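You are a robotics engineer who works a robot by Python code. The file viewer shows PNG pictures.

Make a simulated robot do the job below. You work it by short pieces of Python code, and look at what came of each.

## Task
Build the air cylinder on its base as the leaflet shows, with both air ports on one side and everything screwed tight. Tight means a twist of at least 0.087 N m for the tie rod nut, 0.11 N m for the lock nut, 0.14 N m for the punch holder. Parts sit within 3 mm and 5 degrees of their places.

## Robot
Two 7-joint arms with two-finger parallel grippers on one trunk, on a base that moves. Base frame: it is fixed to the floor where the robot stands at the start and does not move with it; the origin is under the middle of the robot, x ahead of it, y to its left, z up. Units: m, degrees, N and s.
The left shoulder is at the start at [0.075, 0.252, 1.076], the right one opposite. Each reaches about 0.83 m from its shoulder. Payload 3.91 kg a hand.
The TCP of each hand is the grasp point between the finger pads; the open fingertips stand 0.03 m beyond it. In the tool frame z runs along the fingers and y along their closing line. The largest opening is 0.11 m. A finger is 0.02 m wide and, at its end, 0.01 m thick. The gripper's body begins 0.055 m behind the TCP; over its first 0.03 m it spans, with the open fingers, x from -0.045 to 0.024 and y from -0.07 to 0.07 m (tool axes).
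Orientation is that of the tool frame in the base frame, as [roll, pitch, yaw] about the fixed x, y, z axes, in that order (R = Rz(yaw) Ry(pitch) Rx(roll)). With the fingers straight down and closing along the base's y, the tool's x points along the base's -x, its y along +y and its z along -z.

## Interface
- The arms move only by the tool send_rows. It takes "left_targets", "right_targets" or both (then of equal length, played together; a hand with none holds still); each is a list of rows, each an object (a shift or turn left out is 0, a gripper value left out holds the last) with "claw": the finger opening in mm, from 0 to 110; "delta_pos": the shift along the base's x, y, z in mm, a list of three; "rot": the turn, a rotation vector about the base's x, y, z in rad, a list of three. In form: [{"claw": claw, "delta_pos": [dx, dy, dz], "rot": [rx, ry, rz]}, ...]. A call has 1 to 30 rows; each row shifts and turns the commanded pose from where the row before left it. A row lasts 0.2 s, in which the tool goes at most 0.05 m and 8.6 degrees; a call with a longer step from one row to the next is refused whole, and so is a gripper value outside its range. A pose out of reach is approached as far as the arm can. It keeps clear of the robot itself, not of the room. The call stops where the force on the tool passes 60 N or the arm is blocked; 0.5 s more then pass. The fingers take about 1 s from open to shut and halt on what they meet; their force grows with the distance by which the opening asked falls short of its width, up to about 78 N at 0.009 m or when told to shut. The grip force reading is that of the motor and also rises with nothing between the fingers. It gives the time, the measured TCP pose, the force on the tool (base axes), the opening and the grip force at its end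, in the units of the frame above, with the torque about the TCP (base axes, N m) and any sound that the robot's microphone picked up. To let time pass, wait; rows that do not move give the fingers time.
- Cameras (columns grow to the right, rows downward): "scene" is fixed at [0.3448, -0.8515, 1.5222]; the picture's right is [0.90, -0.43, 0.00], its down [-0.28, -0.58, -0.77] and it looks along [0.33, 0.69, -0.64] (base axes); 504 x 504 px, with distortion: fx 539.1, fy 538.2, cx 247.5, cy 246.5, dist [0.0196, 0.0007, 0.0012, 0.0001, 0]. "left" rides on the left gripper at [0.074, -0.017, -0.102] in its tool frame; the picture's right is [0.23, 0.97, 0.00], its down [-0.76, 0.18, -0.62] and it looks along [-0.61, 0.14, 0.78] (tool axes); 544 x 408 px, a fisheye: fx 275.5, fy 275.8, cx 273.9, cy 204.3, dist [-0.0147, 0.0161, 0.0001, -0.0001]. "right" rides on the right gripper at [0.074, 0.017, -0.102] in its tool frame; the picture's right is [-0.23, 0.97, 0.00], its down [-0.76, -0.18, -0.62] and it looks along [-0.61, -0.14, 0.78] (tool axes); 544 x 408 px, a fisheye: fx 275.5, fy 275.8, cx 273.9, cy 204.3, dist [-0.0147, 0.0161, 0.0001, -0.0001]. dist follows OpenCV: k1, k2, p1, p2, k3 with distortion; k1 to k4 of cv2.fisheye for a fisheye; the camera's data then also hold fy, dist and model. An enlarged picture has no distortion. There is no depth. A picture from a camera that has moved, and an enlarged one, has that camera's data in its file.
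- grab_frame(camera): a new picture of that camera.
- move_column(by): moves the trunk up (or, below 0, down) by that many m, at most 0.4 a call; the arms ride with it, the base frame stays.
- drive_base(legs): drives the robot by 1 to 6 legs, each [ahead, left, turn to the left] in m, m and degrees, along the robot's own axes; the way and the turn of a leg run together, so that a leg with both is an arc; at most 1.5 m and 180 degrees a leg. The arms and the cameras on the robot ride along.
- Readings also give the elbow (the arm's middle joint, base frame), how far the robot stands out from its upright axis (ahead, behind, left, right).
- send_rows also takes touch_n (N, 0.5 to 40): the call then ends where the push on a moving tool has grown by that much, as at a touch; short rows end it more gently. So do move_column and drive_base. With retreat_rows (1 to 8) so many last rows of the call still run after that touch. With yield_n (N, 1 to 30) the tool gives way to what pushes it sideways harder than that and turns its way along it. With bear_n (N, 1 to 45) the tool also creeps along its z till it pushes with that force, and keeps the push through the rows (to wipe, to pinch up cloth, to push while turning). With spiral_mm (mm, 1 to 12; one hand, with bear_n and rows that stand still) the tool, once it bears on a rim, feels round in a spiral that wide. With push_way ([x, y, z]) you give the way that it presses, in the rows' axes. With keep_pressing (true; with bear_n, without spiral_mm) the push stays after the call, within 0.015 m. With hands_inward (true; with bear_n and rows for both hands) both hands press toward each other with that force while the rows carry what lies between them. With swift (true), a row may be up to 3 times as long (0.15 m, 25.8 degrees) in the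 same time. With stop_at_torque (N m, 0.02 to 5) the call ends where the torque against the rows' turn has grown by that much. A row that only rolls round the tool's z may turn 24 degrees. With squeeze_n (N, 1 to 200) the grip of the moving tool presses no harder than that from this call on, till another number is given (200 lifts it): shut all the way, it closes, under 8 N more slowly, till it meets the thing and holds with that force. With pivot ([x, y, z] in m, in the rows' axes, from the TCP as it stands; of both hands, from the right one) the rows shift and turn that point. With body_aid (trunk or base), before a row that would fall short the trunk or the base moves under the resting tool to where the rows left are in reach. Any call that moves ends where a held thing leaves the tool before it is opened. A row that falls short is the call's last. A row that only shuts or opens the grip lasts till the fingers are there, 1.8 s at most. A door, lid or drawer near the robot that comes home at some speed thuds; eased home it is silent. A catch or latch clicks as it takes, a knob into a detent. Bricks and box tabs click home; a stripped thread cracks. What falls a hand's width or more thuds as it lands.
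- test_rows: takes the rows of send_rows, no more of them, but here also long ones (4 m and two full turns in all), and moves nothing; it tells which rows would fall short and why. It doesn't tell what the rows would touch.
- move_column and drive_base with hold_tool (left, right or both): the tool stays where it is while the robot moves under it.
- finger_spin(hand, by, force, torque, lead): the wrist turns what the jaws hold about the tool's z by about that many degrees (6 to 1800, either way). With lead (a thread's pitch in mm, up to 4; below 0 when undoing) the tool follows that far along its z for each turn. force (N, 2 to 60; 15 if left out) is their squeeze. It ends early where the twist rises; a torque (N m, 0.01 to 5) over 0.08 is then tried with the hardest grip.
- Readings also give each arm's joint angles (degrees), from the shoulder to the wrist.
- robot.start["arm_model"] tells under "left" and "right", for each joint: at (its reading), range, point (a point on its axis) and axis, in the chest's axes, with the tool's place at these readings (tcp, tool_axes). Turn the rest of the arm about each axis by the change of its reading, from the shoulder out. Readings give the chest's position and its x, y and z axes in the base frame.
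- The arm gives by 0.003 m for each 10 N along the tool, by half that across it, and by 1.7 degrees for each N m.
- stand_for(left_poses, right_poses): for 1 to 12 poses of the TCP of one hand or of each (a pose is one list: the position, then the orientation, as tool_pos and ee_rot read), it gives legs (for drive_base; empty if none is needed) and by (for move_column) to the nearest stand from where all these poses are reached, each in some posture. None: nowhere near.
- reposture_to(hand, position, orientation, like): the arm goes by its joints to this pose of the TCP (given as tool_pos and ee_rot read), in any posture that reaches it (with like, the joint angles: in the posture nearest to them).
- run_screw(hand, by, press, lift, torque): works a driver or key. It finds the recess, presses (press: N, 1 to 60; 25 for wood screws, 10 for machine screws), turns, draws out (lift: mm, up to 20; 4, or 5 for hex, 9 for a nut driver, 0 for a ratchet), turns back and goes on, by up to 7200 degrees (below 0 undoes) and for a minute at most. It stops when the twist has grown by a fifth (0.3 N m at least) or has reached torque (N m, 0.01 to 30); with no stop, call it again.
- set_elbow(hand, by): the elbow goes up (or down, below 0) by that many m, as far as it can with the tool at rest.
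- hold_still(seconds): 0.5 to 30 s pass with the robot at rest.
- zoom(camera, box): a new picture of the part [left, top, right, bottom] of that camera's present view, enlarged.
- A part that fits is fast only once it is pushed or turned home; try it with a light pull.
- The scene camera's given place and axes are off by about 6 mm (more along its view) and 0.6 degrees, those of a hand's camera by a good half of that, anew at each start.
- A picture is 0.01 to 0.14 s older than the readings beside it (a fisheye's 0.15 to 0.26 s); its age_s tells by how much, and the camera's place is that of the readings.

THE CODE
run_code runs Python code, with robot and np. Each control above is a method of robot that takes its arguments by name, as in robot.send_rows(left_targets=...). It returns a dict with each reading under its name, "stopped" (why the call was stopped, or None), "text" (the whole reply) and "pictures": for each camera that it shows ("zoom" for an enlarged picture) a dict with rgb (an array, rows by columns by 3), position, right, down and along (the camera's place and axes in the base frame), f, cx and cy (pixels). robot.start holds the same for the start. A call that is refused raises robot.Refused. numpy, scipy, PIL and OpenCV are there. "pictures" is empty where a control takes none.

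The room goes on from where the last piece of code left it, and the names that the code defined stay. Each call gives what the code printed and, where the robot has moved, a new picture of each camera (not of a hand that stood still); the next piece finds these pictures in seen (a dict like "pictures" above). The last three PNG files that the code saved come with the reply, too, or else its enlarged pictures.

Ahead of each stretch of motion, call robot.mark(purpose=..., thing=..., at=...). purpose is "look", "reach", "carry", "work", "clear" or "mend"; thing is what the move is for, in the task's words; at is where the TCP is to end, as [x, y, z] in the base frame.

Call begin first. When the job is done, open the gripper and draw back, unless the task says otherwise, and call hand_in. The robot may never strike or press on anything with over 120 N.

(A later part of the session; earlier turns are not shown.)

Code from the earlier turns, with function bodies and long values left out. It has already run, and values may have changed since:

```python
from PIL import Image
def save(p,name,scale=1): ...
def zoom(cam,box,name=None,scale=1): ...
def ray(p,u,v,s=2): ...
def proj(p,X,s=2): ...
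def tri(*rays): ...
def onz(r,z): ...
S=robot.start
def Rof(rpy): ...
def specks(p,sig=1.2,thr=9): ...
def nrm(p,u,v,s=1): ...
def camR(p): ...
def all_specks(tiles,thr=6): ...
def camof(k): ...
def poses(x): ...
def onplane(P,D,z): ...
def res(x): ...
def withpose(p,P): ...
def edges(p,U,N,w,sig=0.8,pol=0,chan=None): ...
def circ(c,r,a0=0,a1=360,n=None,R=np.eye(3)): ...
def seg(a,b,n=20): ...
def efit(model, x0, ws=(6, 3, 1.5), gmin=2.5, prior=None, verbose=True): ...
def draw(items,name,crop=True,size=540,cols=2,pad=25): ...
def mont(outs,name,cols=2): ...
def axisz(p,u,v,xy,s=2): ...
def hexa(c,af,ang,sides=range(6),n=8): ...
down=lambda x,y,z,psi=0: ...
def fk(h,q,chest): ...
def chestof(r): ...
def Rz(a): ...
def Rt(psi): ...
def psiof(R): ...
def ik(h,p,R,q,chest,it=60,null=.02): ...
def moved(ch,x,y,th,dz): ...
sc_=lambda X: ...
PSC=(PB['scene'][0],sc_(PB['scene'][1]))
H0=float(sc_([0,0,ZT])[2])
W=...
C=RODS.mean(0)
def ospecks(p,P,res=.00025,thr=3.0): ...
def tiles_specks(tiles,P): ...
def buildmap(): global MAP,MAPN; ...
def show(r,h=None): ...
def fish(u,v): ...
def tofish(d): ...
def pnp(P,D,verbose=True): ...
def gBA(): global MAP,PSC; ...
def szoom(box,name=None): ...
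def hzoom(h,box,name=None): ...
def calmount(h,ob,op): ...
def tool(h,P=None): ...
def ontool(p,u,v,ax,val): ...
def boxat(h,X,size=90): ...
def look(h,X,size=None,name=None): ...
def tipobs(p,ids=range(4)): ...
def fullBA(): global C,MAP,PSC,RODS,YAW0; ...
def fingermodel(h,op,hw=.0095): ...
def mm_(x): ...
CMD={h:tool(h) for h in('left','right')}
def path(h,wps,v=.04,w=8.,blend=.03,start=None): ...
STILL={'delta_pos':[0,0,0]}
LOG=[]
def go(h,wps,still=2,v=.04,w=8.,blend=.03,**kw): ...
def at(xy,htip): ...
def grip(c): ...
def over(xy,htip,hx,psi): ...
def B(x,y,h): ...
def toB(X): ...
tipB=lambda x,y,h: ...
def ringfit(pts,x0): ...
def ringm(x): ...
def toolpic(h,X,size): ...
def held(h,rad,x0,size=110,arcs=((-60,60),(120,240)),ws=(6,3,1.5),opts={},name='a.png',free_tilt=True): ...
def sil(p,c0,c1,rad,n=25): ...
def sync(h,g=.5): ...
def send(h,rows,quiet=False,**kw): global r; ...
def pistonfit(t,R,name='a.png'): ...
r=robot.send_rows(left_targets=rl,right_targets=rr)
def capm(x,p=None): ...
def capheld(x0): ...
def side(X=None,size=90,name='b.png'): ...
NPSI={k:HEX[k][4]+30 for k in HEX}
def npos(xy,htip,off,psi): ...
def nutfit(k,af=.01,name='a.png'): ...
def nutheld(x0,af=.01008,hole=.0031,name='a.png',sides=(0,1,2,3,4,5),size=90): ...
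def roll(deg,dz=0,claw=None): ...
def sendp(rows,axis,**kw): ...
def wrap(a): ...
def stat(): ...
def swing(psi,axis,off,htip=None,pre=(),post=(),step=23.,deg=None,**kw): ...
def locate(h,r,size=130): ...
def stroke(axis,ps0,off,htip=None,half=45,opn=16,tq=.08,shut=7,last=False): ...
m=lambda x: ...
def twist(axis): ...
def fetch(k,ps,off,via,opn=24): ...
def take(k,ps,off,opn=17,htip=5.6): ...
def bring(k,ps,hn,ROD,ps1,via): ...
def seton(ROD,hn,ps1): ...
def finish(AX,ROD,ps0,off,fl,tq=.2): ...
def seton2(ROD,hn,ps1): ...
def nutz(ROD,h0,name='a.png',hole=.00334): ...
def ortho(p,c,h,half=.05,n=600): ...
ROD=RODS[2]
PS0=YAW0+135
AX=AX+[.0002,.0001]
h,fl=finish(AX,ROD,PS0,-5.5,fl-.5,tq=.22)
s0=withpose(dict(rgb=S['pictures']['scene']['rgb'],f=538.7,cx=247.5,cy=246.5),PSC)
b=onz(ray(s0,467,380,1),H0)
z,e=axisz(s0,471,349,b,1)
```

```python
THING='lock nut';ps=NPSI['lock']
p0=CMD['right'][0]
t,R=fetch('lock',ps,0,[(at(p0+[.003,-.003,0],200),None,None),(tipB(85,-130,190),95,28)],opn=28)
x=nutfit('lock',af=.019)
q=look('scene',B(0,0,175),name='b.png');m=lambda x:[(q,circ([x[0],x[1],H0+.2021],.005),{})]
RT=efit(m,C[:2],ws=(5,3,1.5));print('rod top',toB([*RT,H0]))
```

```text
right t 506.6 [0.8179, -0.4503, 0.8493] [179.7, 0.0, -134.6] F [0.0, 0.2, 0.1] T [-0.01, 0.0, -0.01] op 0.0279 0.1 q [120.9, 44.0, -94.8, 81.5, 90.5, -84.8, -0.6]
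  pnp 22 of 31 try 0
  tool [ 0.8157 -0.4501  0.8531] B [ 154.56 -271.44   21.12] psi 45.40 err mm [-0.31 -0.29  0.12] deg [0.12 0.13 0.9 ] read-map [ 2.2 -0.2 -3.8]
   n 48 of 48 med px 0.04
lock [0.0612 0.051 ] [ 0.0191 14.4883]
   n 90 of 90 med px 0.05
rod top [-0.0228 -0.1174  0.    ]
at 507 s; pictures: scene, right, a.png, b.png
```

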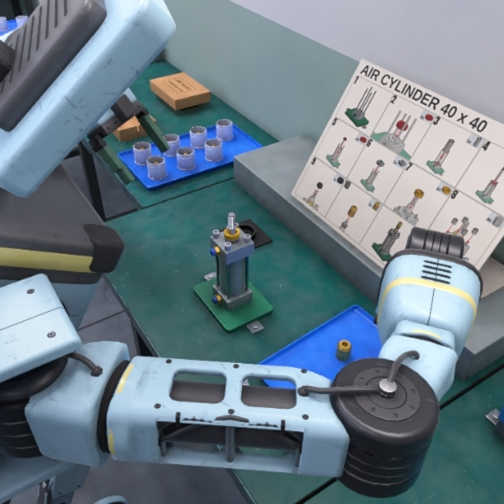

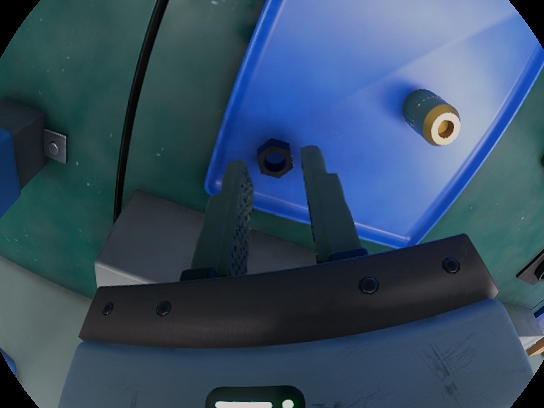

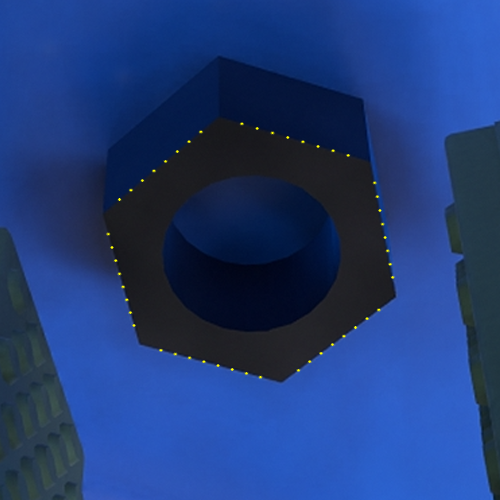

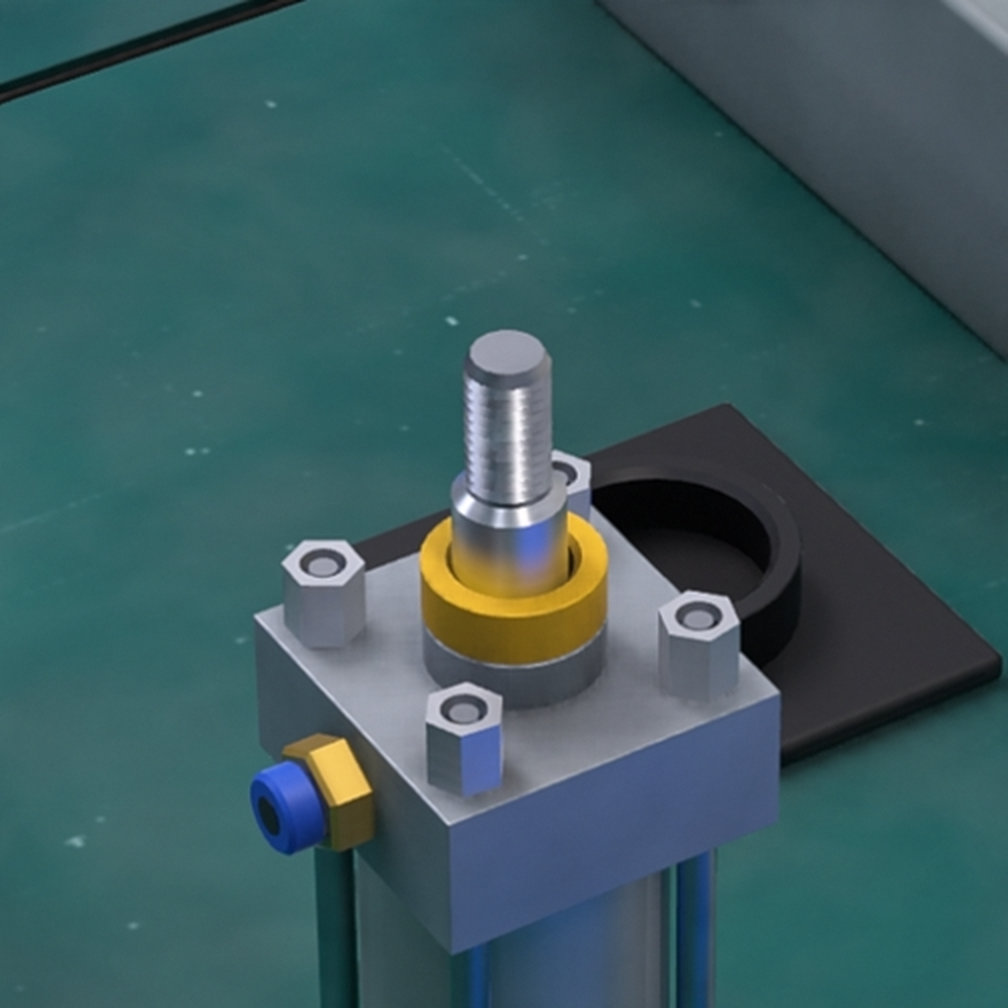

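```python
rows,end=path('right',[(at(W['lock'],5.6),ps,26)],v=.006)
send('right',rows+[STILL,grip(0),STILL,STILL],squeeze_n=28);CMD['right']=end
t,R=sync('right',.3);x0=R.T@(W['lock']-t);print(x0*1000);x0[1]=0
lockheld=lambda x0:nutheld(x0,af=.0191,hole=.0064,sides=(0,2,3,5))
hl=lockheld(x0)
robot.mark(purpose='carry',thing='lock nut',at=list(at(C,188)))
go('right',[(at(W['lock']-[.004,0,0],50),ps+4,None)],v=.018,still=0)
h2=lockheld(hl);assert np.linalg.norm(h2[:3]-hl[:3])<.0005 and not r['stopped']
ps1=180
wps=[(at(W['lock']+[-.03,.03,0],120),75,None),(tipB(40,-70,232),145,None),(over(RT,232,hl,ps1),175,None),(over(RT,209,hl,ps1),ps1-.01,None)]
rows,_=path('right',wps,v=.028,blend=.03);tr=robot.test_rows(right_targets=rows)['text'];assert 'every row' in tr,tr
go('right',wps,v=.028,blend=.03)
t,R=sync('right');hl=lockheld(h2);print('lock bottom',toB(t+R@(hl[:3]+[0,0,.0096])))
pl=side(B(0,0,185))
```

```text
right t 508.8 [0.8174, -0.4504, 0.8349] [179.8, 0.0, -135.2] F [0.0, 0.0, 0.4] T [0.01, 0.02, 0.02] op 0.0183 22.9 q [119.3, 43.8, -94.9, 81.1, 89.5, -83.3, -0.2]
  pnp 8 of 15 try 0
  tool [ 0.8161 -0.4501  0.8373] B [ 154.95 -271.45    5.32] psi 44.90 err mm [ 0.02 -0.3  -0.28] deg [ 0.05 -0.09  0.39] read-map [ 1.3 -0.3 -2.4]
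[-0.1628  0.234  21.7962]
   n 123 of 122 med px 0.12
  nut in tool [-0.49 -0.05 22.24] ang -0.1 hole 6.34
right t 510.0 [0.8136, -0.4512, 0.8771] [179.8, 0.1, -131.6] F [0.0, -1.2, -0.3] T [-0.03, 0.0, 0.0] op 0.0183 22.5 q [122.6, 44.9, -92.6, 83.0, 91.1, -88.2, -3.0]
   n 123 of 122 med px 0.09
  nut in tool [-0.48 -0.06 22.24] ang -0.1 hole 6.34
right t 514.1 [0.6289, -0.2017, 1.0377] [180.0, 0.0, 0.2] F [-0.5, 0.1, -0.1] T [-0.02, 0.01, 0.02] op 0.0183 23.3 q [136.8, 17.8, -81.5, 100.6, 107.0, -99.9, -87.4]
  pnp 180 of 215 try 0
  tool [ 0.6283 -0.2006  1.0411] B [  0.57  -0.   209.11] psi -179.73 err mm [0.08 0.24 0.11] deg [0.09 0.1  0.28] read-map [ 0.6 -1.1 -3.4]
   n 123 of 122 med px 0.11
  nut in tool [-0.47 -0.05 22.24] ang -0.1 hole 6.34
lock bottom [  0.0566   0.1625 207.2714]
at 514 s; pictures: scene, right, a.png, b.png
```

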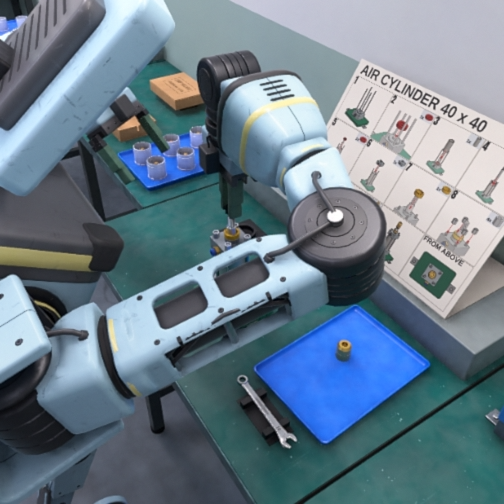

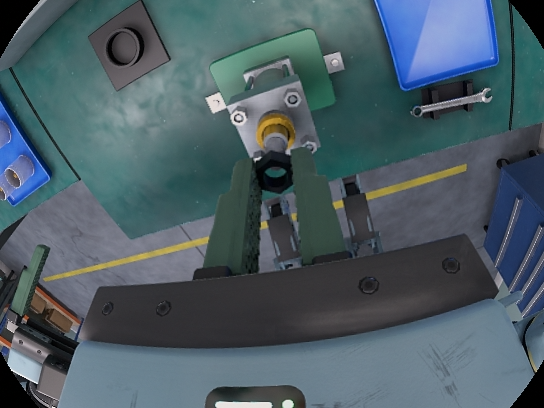

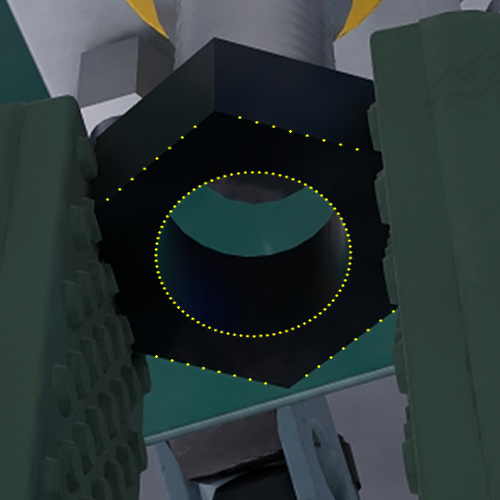

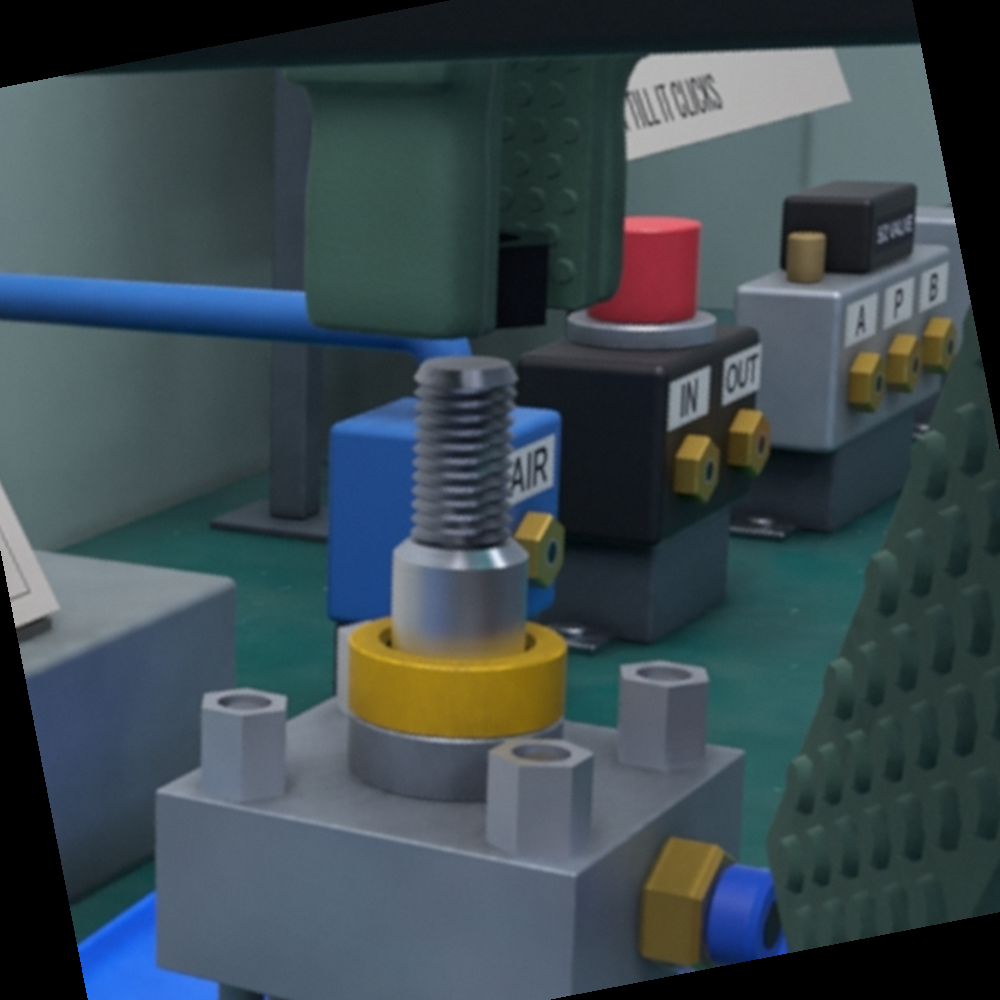

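```python
side0=pl
go('right',[(over(RT,182.5,hl,ps1),ps1,None)],v=.003,touch_n=3,still=1)
t,R=sync('right',0);h2=lockheld(hl);print('lock bottom',toB(t+R@(hl[:3]+[0,0,.0096])))
pl=side(B(0,0,185));pr0=look('right',B(0,0,197),90,name='c.png')
```

```text
right t 516.4 [0.6296, -0.2018, 1.018] [180.0, 0.0, 0.1] F [-0.6, 0.3, 0.3] T [0.01, 0.0, 0.04] op 0.0183 23.1 q [134.8, 18.2, -82.4, 102.2, 105.0, -98.6, -86.8]
STOPPED: stopped in row 9 (right hand): the force on the tool changed by as much as was asked; the commanded pose now lies on the row's line, as far along as the tool got
  pnp 189 of 226 try 0
  tool [ 0.6284 -0.2009  1.0206] B [  0.64  -0.28 188.65] psi -179.90 err mm [ 0.21 -0.03  6.15] deg [0.09 0.14 0.1 ] read-map [ 1.2 -0.9 -2.6]
   n 96 of 122 med px 0.18
  nut in tool [-0.47 -0.05 22.24] ang -0.1 hole 6.02
lock bottom [  0.1079  -0.115  186.8151]
at 516 s; pictures: scene, right, a.png, b.png, c.png
```

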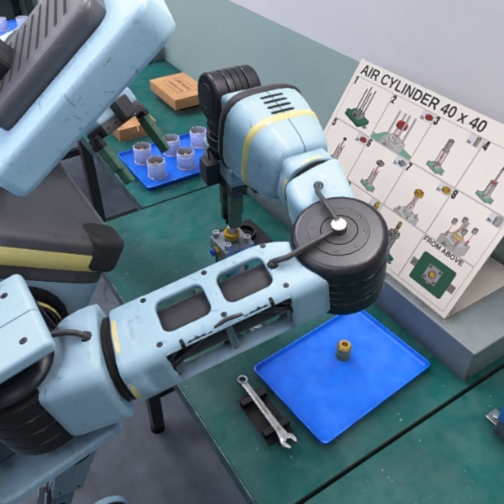

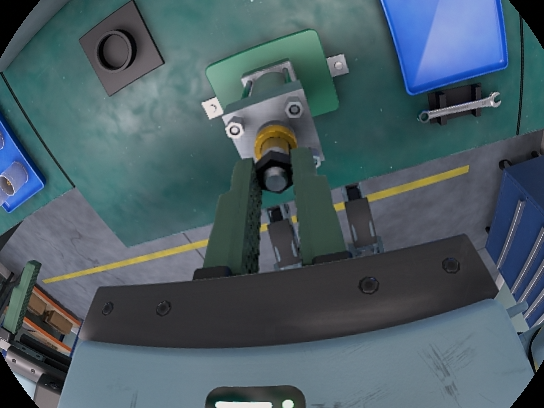

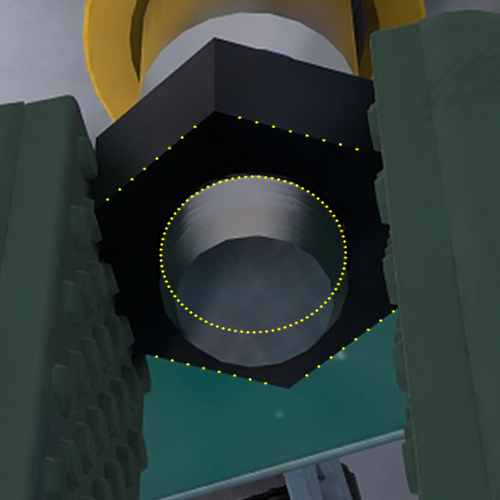

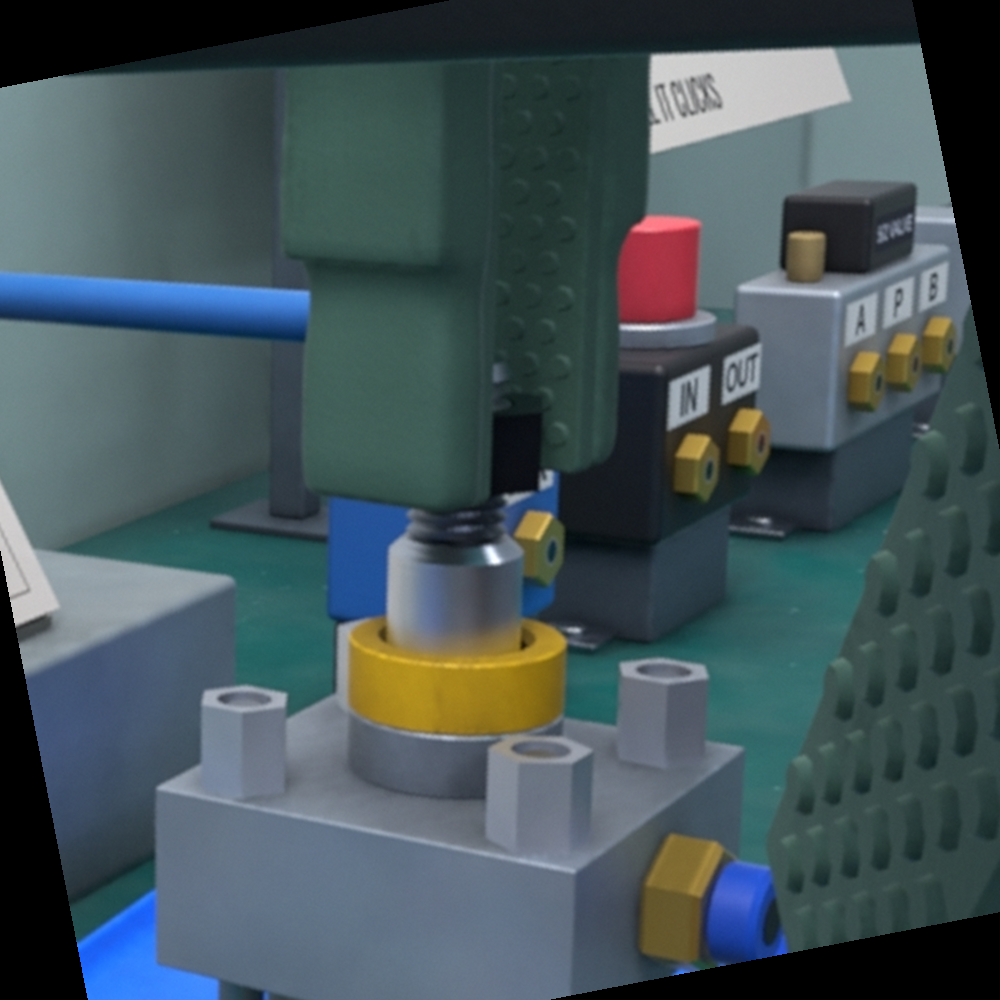

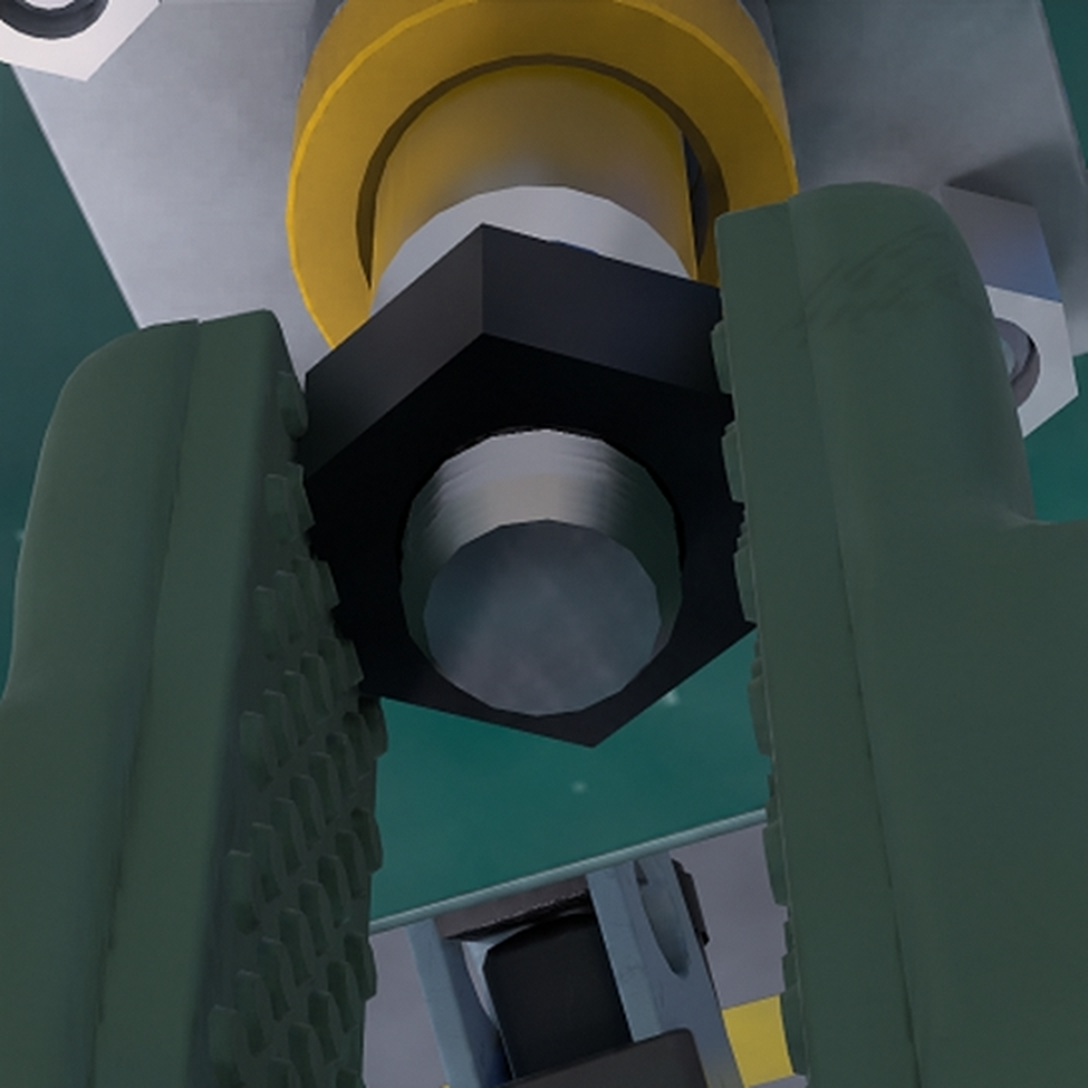

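```python
robot.mark(purpose='work',thing='lock nut',at=list(at(C,182)))
def lockz(name='a.png',d0=5.4):
    t,R=tool('right');p=look('right',B(0,0,197),90)
    m1=lambda x:[(p,circ([x[0],x[1],H0+.2021],.00497),{})]
    x=efit(m1,t[:2],ws=(10,5,2,1.5),gmin=.8,verbose=False)
    m2=lambda y:[(p,hexa([x[0],x[1],H0+.2021-y[0]/1000],.01905,y[1],(0,2,3,5)),{})]
    y=efit(m2,[d0,psiof(R)+30],ws=(10,5,2,1.5),gmin=.8,verbose=False)
    print('  rod top',toB([*x,H0]).round(2)[:2],'rod above nut %.2f'%y[0],'flats %.1f'%(y[1]%60));draw(m1(x)+m2(y),name,size=600,pad=60);return y[0]
d0=lockz()
rows=[{'delta_pos':[-.4,0,-.5]}]+[roll(-240/11,-1.75*240/11/360)]*11+[STILL]*2
print(robot.test_rows(right_targets=rows)['text'])
sendp(rows,CMD['right'][0]+CMD['right'][1]@[-.0002,0,0],stop_at_torque=.12,quiet=True);stat()
t,R=sync('right',0);d1=lockz(d0=d0+.6);pl=side(B(0,0,185))
```

```text
rod top [ 0.36 -0.21] rod above nut 5.29 flats 30.3
every row is in reach
   t 519.5 psi -60.1 F [2.4, -1.6, 1.4] Tz -0.03 op 0.0183 22.7
  pnp 123 of 143 try 0
  tool [ 0.6277 -0.2005  1.0196] B [  0.01   0.2  187.63] psi -60.21 err mm [0.01 0.23 0.65] deg [-0.03  0.1  -0.3 ] read-map [ 0.6 -1.5 -3.1]
  rod top [ 0.05 -0.1 ] rod above nut 6.32 flats 30.1
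at 519 s; pictures: scene, right, a.png, b.png
```

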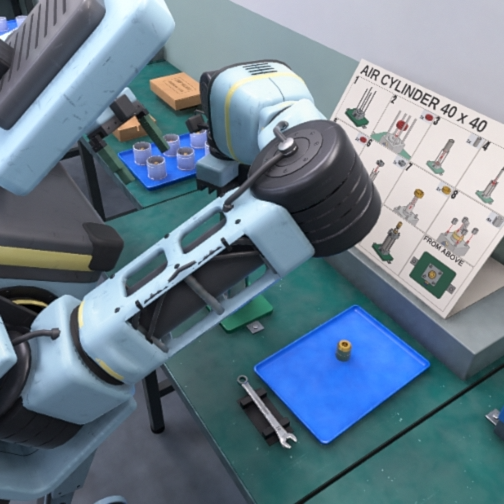

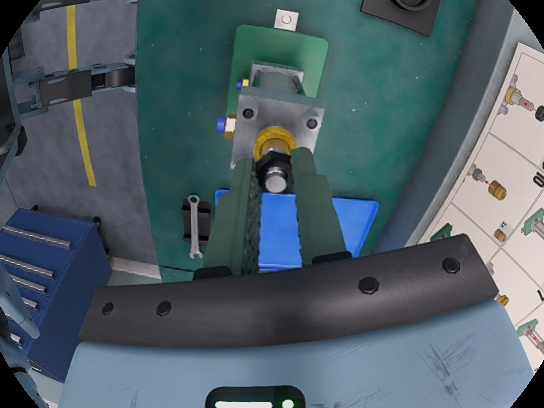

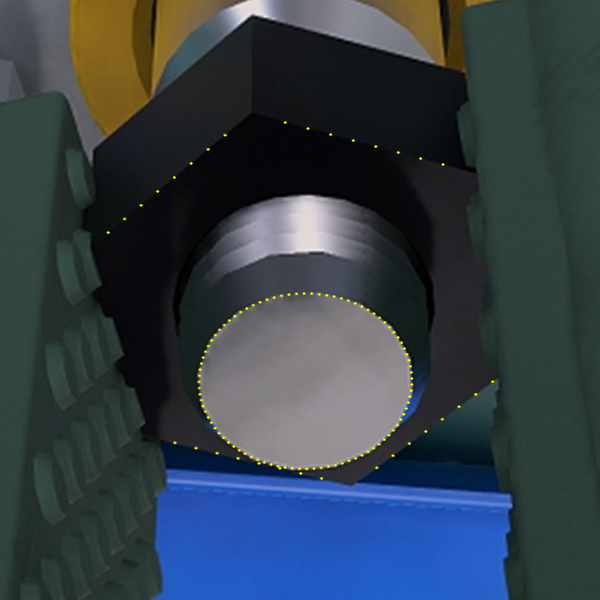

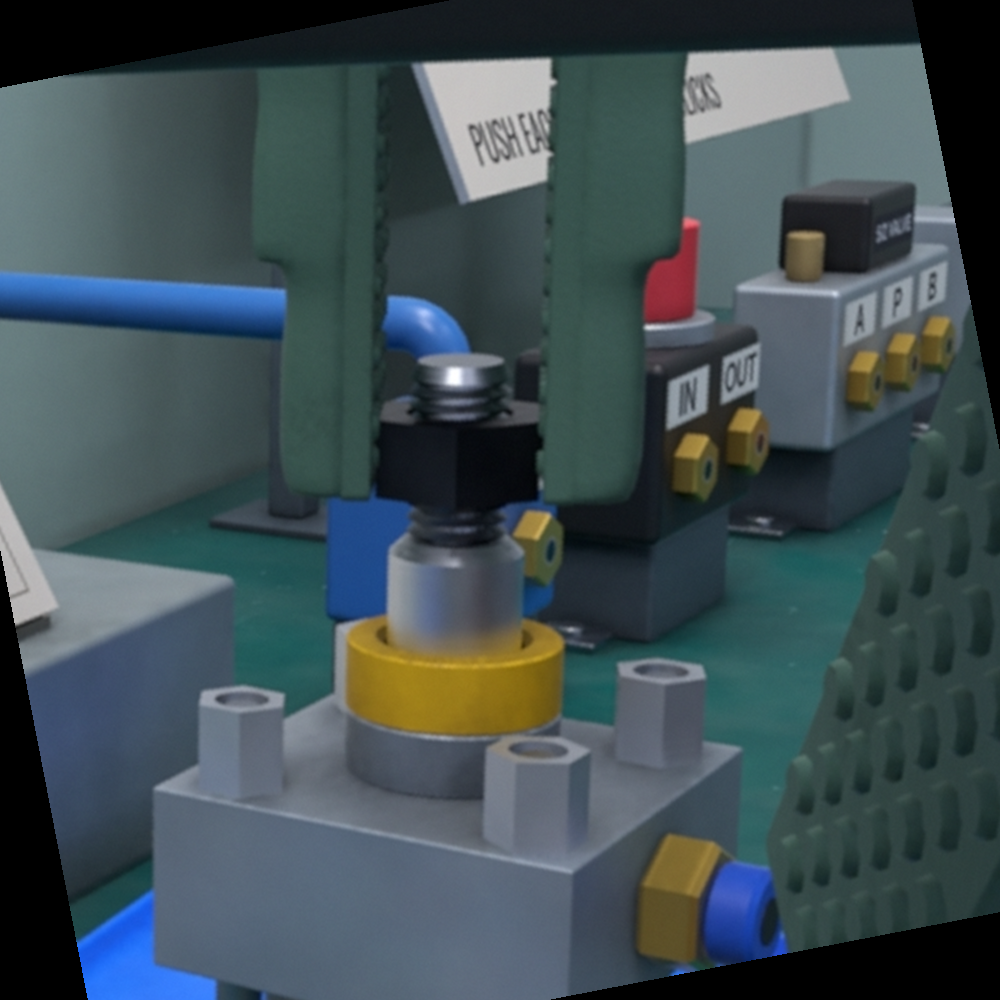

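```python
def spin(axis,pitch,opn,shut,hi=180.,deg=180.,tq=.1,last=False,htip=None):
    ps=psiof(CMD['right'][1]);a=(hi-ps)%360;n=int(np.ceil(a/23));p0=CMD['right'][0]
    d=(np.array([axis[0],axis[1],p0[2] if htip is None else H0+.03+htip/1000])-p0)*1000/n
    sendp([grip(opn)]+[{'delta_pos':[float(v) for v in d],'rot':[0,0,float(np.radians(a/n))]}]*n+[grip(shut)],p0,quiet=True);stat()
    if r['stopped']: return False
    n=int(np.ceil(deg/23))
    sendp([roll(-deg/n,-pitch*deg/n/360)]*n+([STILL]*2 if last else []),CMD['right'][0],stop_at_torque=tq,quiet=True);stat()
    return not r['stopped']
AXC=C[:2]+[0,-.0002]
for i in range(3):
    if not spin(AXC,1.75,27,15,last=i==2): break
t,R=sync('right',0);d2=lockz(d0=d1+2.4);pl=side(B(0,0,185));print(r['right_joint angles'])
```

```text
t 523.8 psi 179.9 F [0.8, -0.2, 0.1] Tz -0.04 op 0.0183 22.7
   t 525.8 psi -0.4 F [-0.2, 0.7, 0.7] Tz 0.02 op 0.0183 22.7
   t 529.5 psi -179.7 F [0.0, -0.4, -0.5] Tz -0.01 op 0.0183 22.9
   t 531.5 psi 0.1 F [0.4, -0.4, 0.7] Tz 0.04 op 0.0183 22.6
   t 535.3 psi -180.0 F [-0.1, -0.6, 0.0] Tz 0.0 op 0.0183 23.0
   t 537.4 psi -0.3 F [0.6, -0.1, 2.4] Tz 0.01 op 0.0183 22.9
  pnp 176 of 193 try 0
  tool [ 0.6273 -0.2008  1.0171] B [ -0.44  -0.09 185.12] psi 0.93 err mm [-0.43  0.05  0.75] deg [-0.15  0.12  0.93] read-map [ 2.4 -1.4 -3.4]
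  rod top [-0.16 -0.27] rod above nut 7.47 flats 30.6
[147.4, 18.2, -97.3, 102.3, 114.3, -86.2, 89.2]
at 537 s; pictures: scene, right, a.png, b.png
```

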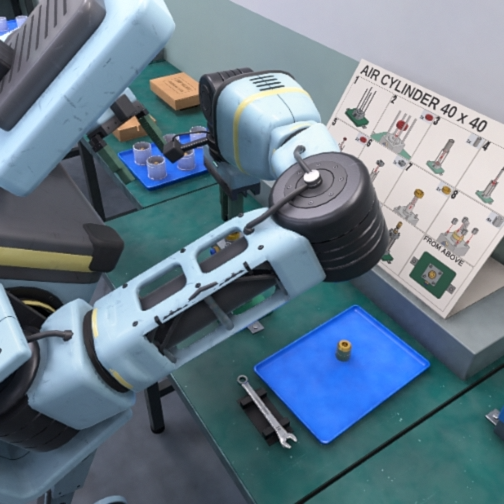

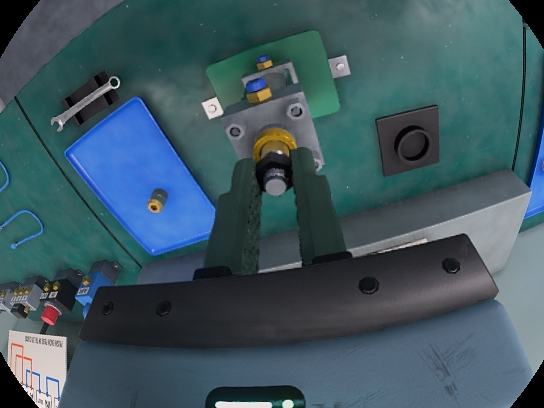

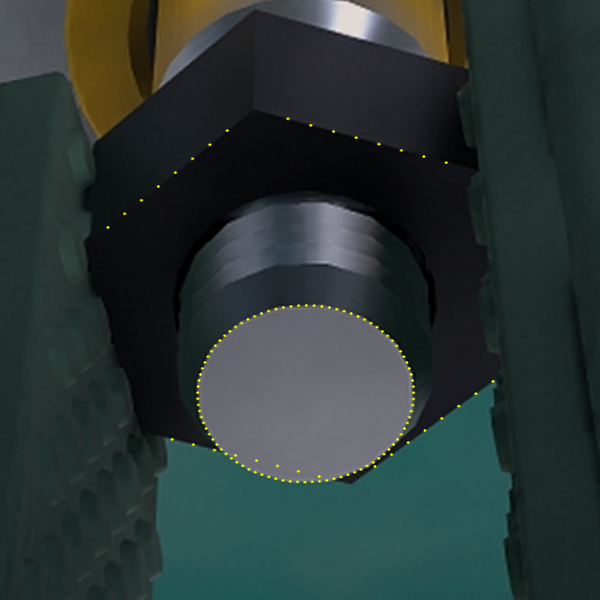

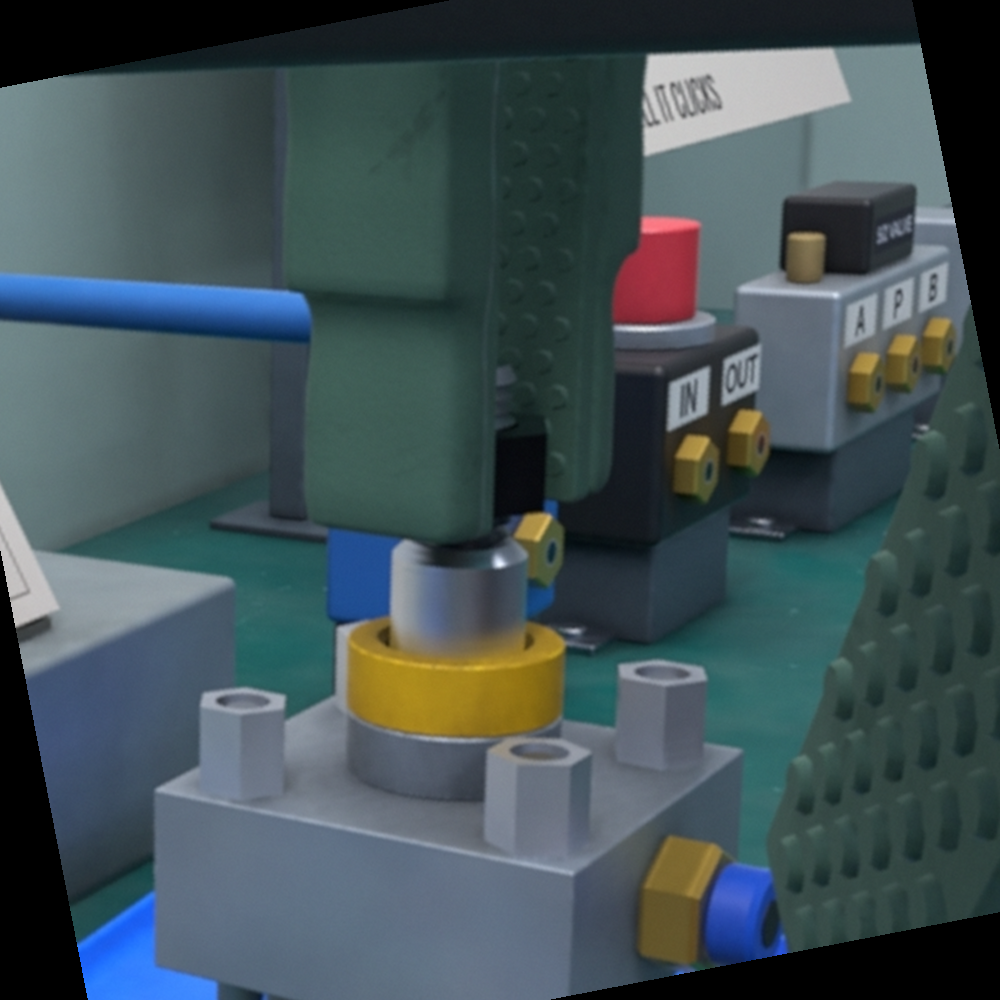

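```python
import inspect
p=robot.grab_frame(camera='scene')['pictures']['scene'];Image.fromarray(p['rgb']).resize((1008,1008),Image.LANCZOS).save('c.png')
side(B(0,0,180),110,'b.png')
p=robot.grab_frame(camera='right')['pictures']['right'];Image.fromarray(p['rgb']).resize((1088,816),Image.LANCZOS).save('a.png')
import os;print(os.getcwd(),os.listdir('.'))
for l in LOG[-12:]: print(l['time'],l['right_ee_rot'],l['right_contact_force'],l['right_ft_torque'],l['right_opening'],l['right_grip_force'],l['right_tool_pos'])
```

```text
/workdir/runs/start0 ['now.json', '.link', '.new', 'a.png', '.mark', 'c.png', '.shown', 'printed.txt', 'pics', 'b.png']
506.6 [179.7, 0.0, -134.6] [0.0, 0.2, 0.1] [-0.01, 0.0, -0.01] 0.0279 0.1 [0.8179, -0.4503, 0.8493]
508.8 [179.8, 0.0, -135.2] [0.0, 0.0, 0.4] [0.01, 0.02, 0.02] 0.0183 22.9 [0.8174, -0.4504, 0.8349]
510.0 [179.8, 0.1, -131.6] [0.0, -1.2, -0.3] [-0.03, 0.0, 0.0] 0.0183 22.5 [0.8136, -0.4512, 0.8771]
514.1 [180.0, 0.0, 0.2] [-0.5, 0.1, -0.1] [-0.02, 0.01, 0.02] 0.0183 23.3 [0.6289, -0.2017, 1.0377]
516.4 [180.0, 0.0, 0.1] [-0.6, 0.3, 0.3] [0.01, 0.0, 0.04] 0.0183 23.1 [0.6296, -0.2018, 1.018]
519.5 [-179.9, 0.0, 119.9] [2.4, -1.6, 1.4] [-0.04, -0.05, -0.03] 0.0183 22.7 [0.6283, -0.202, 1.0165]
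523.8 [179.8, 0.0, -0.1] [0.8, -0.2, 0.1] [-0.07, 0.02, -0.04] 0.0183 22.7 [0.6297, -0.2013, 1.0162]
525.8 [180.0, 0.1, 179.6] [-0.2, 0.7, 0.7] [0.02, -0.04, 0.02] 0.0183 22.7 [0.6298, -0.2013, 1.016]
529.5 [179.9, -0.1, 0.3] [0.0, -0.4, -0.5] [-0.01, 0.01, -0.01] 0.0183 22.9 [0.6299, -0.2014, 1.0158]
531.5 [179.8, -0.4, -179.9] [0.4, -0.4, 0.7] [0.0, 0.01, 0.04] 0.0183 22.6 [0.6294, -0.2016, 1.0142]
535.3 [179.9, -0.3, 0.0] [-0.1, -0.6, 0.0] [0.01, 0.02, 0.0] 0.0183 23.0 [0.6291, -0.2014, 1.0139]
537.4 [-179.9, 0.0, 179.7] [0.6, -0.1, 2.4] [-0.02, 0.03, 0.01] 0.0183 22.9 [0.6297, -0.2022, 1.0137]
at 537 s; pictures: c.png, b.png, a.png
```

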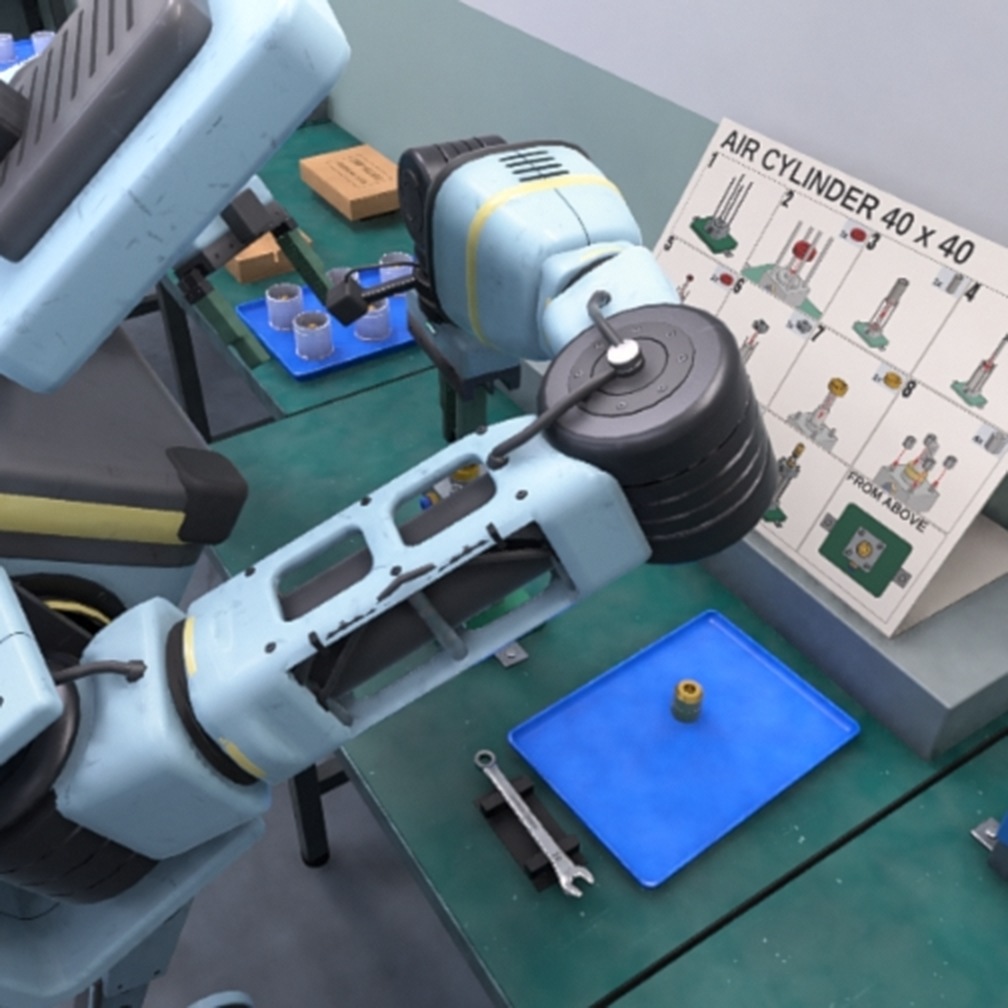

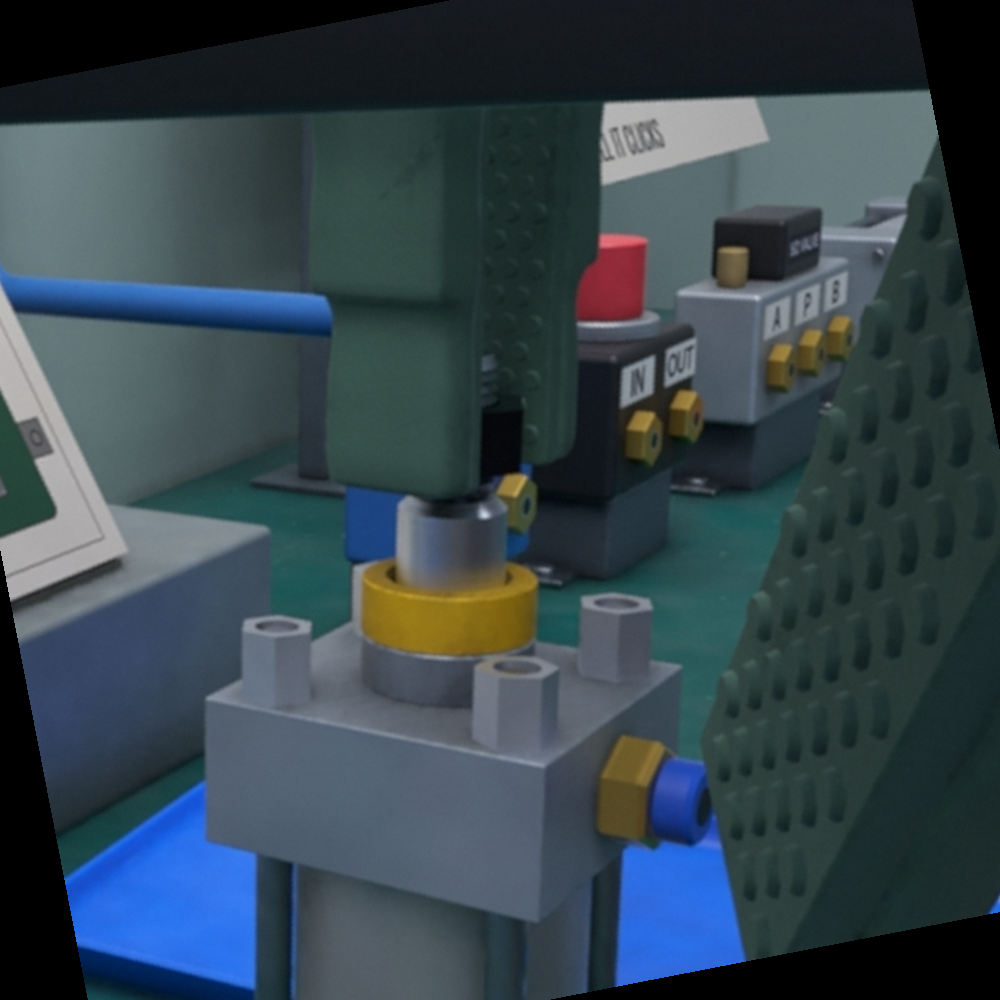

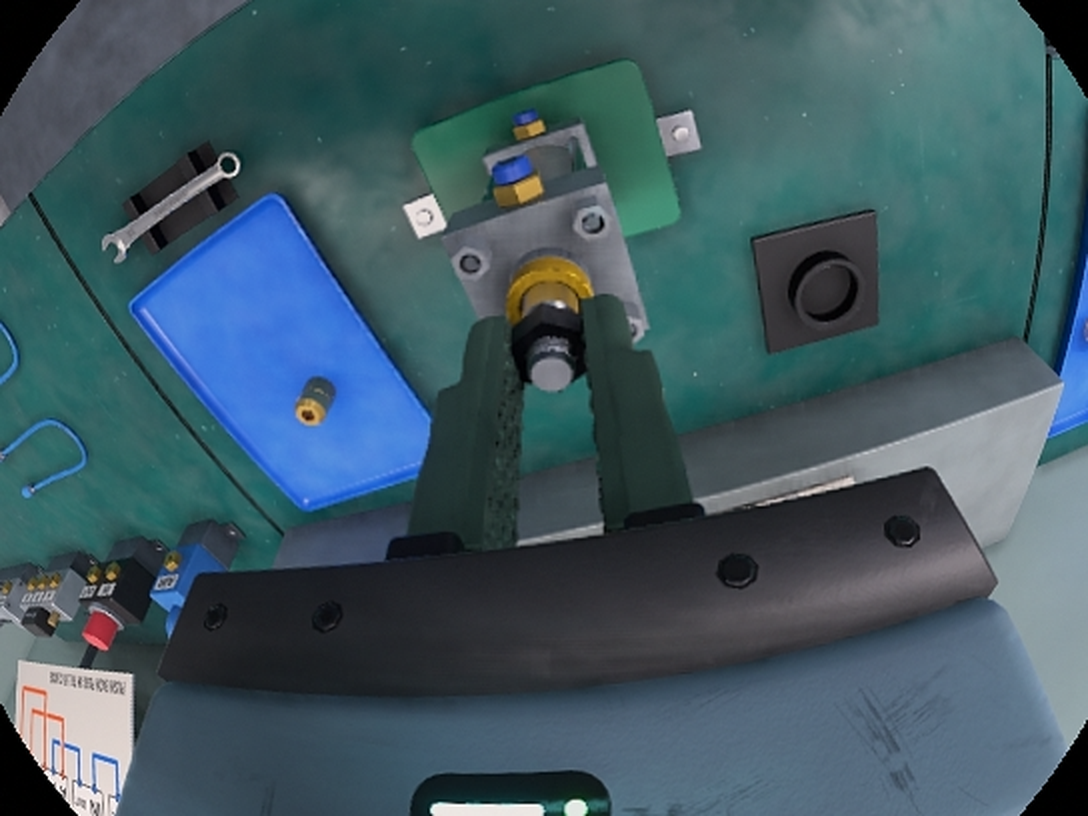

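```python
def spin2(axis,pitch,opn,shut,htip,press=3.,hi=180.,deg=180.,tq=.12,last=True,sq=None):
    ps=psiof(CMD['right'][1]);a=(hi-ps)%360;n=int(np.ceil(a/23));p0=CMD['right'][0]
    d=(np.array([axis[0],axis[1],H0+.03+htip/1000])-p0)*1000/n
    kw={} if sq is None else {'squeeze_n':sq}
    sendp([grip(opn)]+[{'delta_pos':[float(v) for v in d],'rot':[0,0,float(np.radians(a/n))]}]*n+[grip(shut)],p0,quiet=True,**kw);stat()
    if r['stopped']: return False
    n=int(np.ceil(deg/23))
    sendp([{'delta_pos':[0,0,-press]}]+[roll(-deg/n,-pitch*deg/n/360)]*n+([STILL]*2 if last else []),CMD['right'][0],stop_at_torque=tq,quiet=True);stat()
    return not r['stopped']
AX=CMD['right'][0][:2].copy();print(AX,AXC if 'AXC' in globals() else None)
sync('right',0);d=lockz(None if False else 'a.png',7.4)
robot.mark(purpose='work',thing='lock nut',at=list(at(AX,179)))
spin2(AX,1.75,27,12,202.1-d-9.6-2,press=3.5,sq=40)
sync('right',0);d2=lockz('a.png',d+.8);print(d2-d)
```

```text
[ 0.6277 -0.2009] [ 0.6277 -0.2009]
  pnp 170 of 187 try 0
  tool [ 0.6273 -0.2008  1.0171] B [ -0.43  -0.11 185.13] psi 0.93 err mm [-0.41  0.04  0.77] deg [-0.15  0.12  0.93] read-map [ 2.4 -1.4 -3.4]
  rod top [-0.13 -0.29] rod above nut 7.47 flats 30.6
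   t 540.8 psi -180.0 F [-0.6, 0.4, -0.8] Tz 0.01 op 0.0182 35.8
   t 543.1 psi 0.2 F [2.8, -1.0, 7.2] Tz 0.01 op 0.0181 35.1
  pnp 180 of 200 try 1
  tool [ 0.627  -0.2008  1.0139] B [ -0.71  -0.01 181.97] psi 1.40 err mm [-0.7   0.1   3.31] deg [ 0.04 -0.14  1.4 ] read-map [ 1.  -1.  -3.5]
  rod top [-0.04 -0.1 ] rod above nut 8.37 flats 31.0
0.9012028767665514
at 543 s; pictures: scene, right, a.png
```

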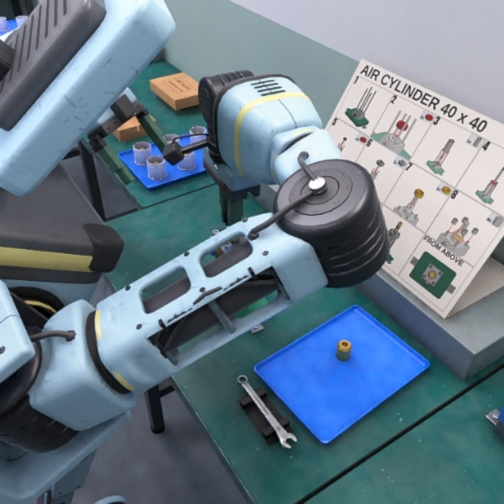

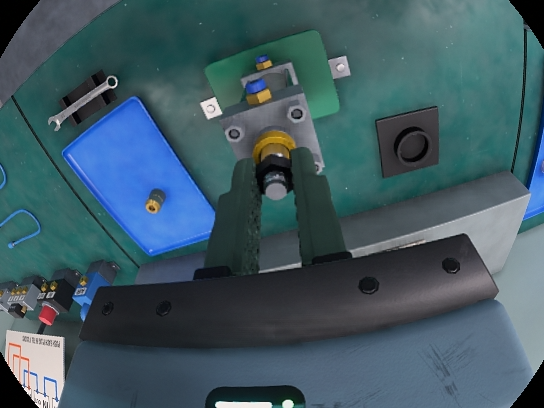

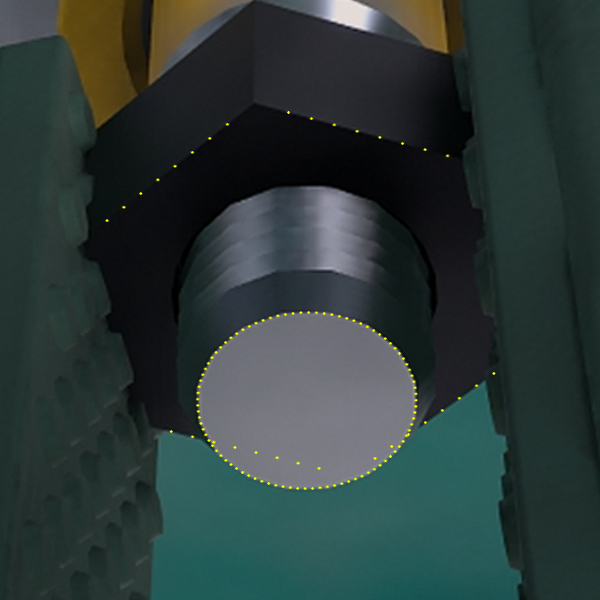

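```python
d=d2
for i in range(4):
    ok=spin2(AX,1.75,27,12,202.1-d-9.6-2,press=4.,tq=.1)
    sync('right',0);d2=lockz('a.png',d+.8);print('advance',d2-d);adv=d2-d;d=d2
    if not ok or adv<.6: break
side(B(0,0,180),80,'b.png');
```

```text
t 546.7 psi -180.0 F [0.1, -0.7, 0.0] Tz -0.02 op 0.0181 34.9
   >> ['heard: pop']
   t 549.0 psi 0.4 F [1.1, -2.2, 7.8] Tz 0.0 op 0.0181 35.2
  pnp 179 of 197 try 1
  tool [ 0.6276 -0.2007  1.0127] B [ -0.13   0.   180.74] psi 1.43 err mm [-0.13  0.18  3.49] deg [ 0.07 -0.15  1.43] read-map [ 2.1  0.  -5. ]
  rod top [-0.22  0.02] rod above nut 9.20 flats 31.2
advance 0.8262199330823119
   >> ['heard: snap']
   t 552.6 psi -180.0 F [0.3, 0.3, 0.2] Tz 0.01 op 0.0181 34.8
   t 554.9 psi 0.1 F [2.0, -1.7, 5.5] Tz 0.03 op 0.0181 34.6
  pnp 182 of 203 try 3
  tool [ 0.6276 -0.2006  1.0118] B [ -0.11   0.14 179.85] psi 1.64 err mm [-0.13  0.32  3.42] deg [-0.03 -0.15  1.64] read-map [ 1.1 -2.5 -3.1]
  rod top [0.04 0.09] rod above nut 10.13 flats 31.9
advance 0.9332664362658569
   t 558.5 psi -179.9 F [1.1, 0.1, 0.7] Tz 0.01 op 0.0181 34.2
   t 560.8 psi 0.2 F [1.8, -1.6, 9.1] Tz -0.02 op 0.0181 34.4
  pnp 183 of 205 try 3
  tool [ 0.6272 -0.2006  1.0114] B [ -0.48   0.11 179.43] psi 1.59 err mm [-0.49  0.25  3.94] deg [ 0.08 -0.05  1.59] read-map [ 1.2 -2.6 -3.2]
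  rod top [-0.01  0.08] rod above nut 10.97 flats 31.8
advance 0.8351345932584362
   t 564.6 psi 179.9 F [-0.4, -0.3, 0.7] Tz 0.02 op 0.0181 37.1
   t 566.8 psi -0.1 F [2.0, -2.1, 8.2] Tz 0.05 op 0.0181 36.8
  pnp 181 of 202 try 3
  tool [ 0.6281 -0.2009  1.0111] B [  0.34  -0.31 179.09] psi 1.69 err mm [ 0.37 -0.06  4.43] deg [ 0.09 -0.25  1.69] read-map [ 2.7 -0.7 -3.5]
  rod top [-0.39 -0.23] rod above nut 11.82 flats 31.6
advance 0.8545278467615223
at 567 s; pictures: scene, a.png, b.png
```

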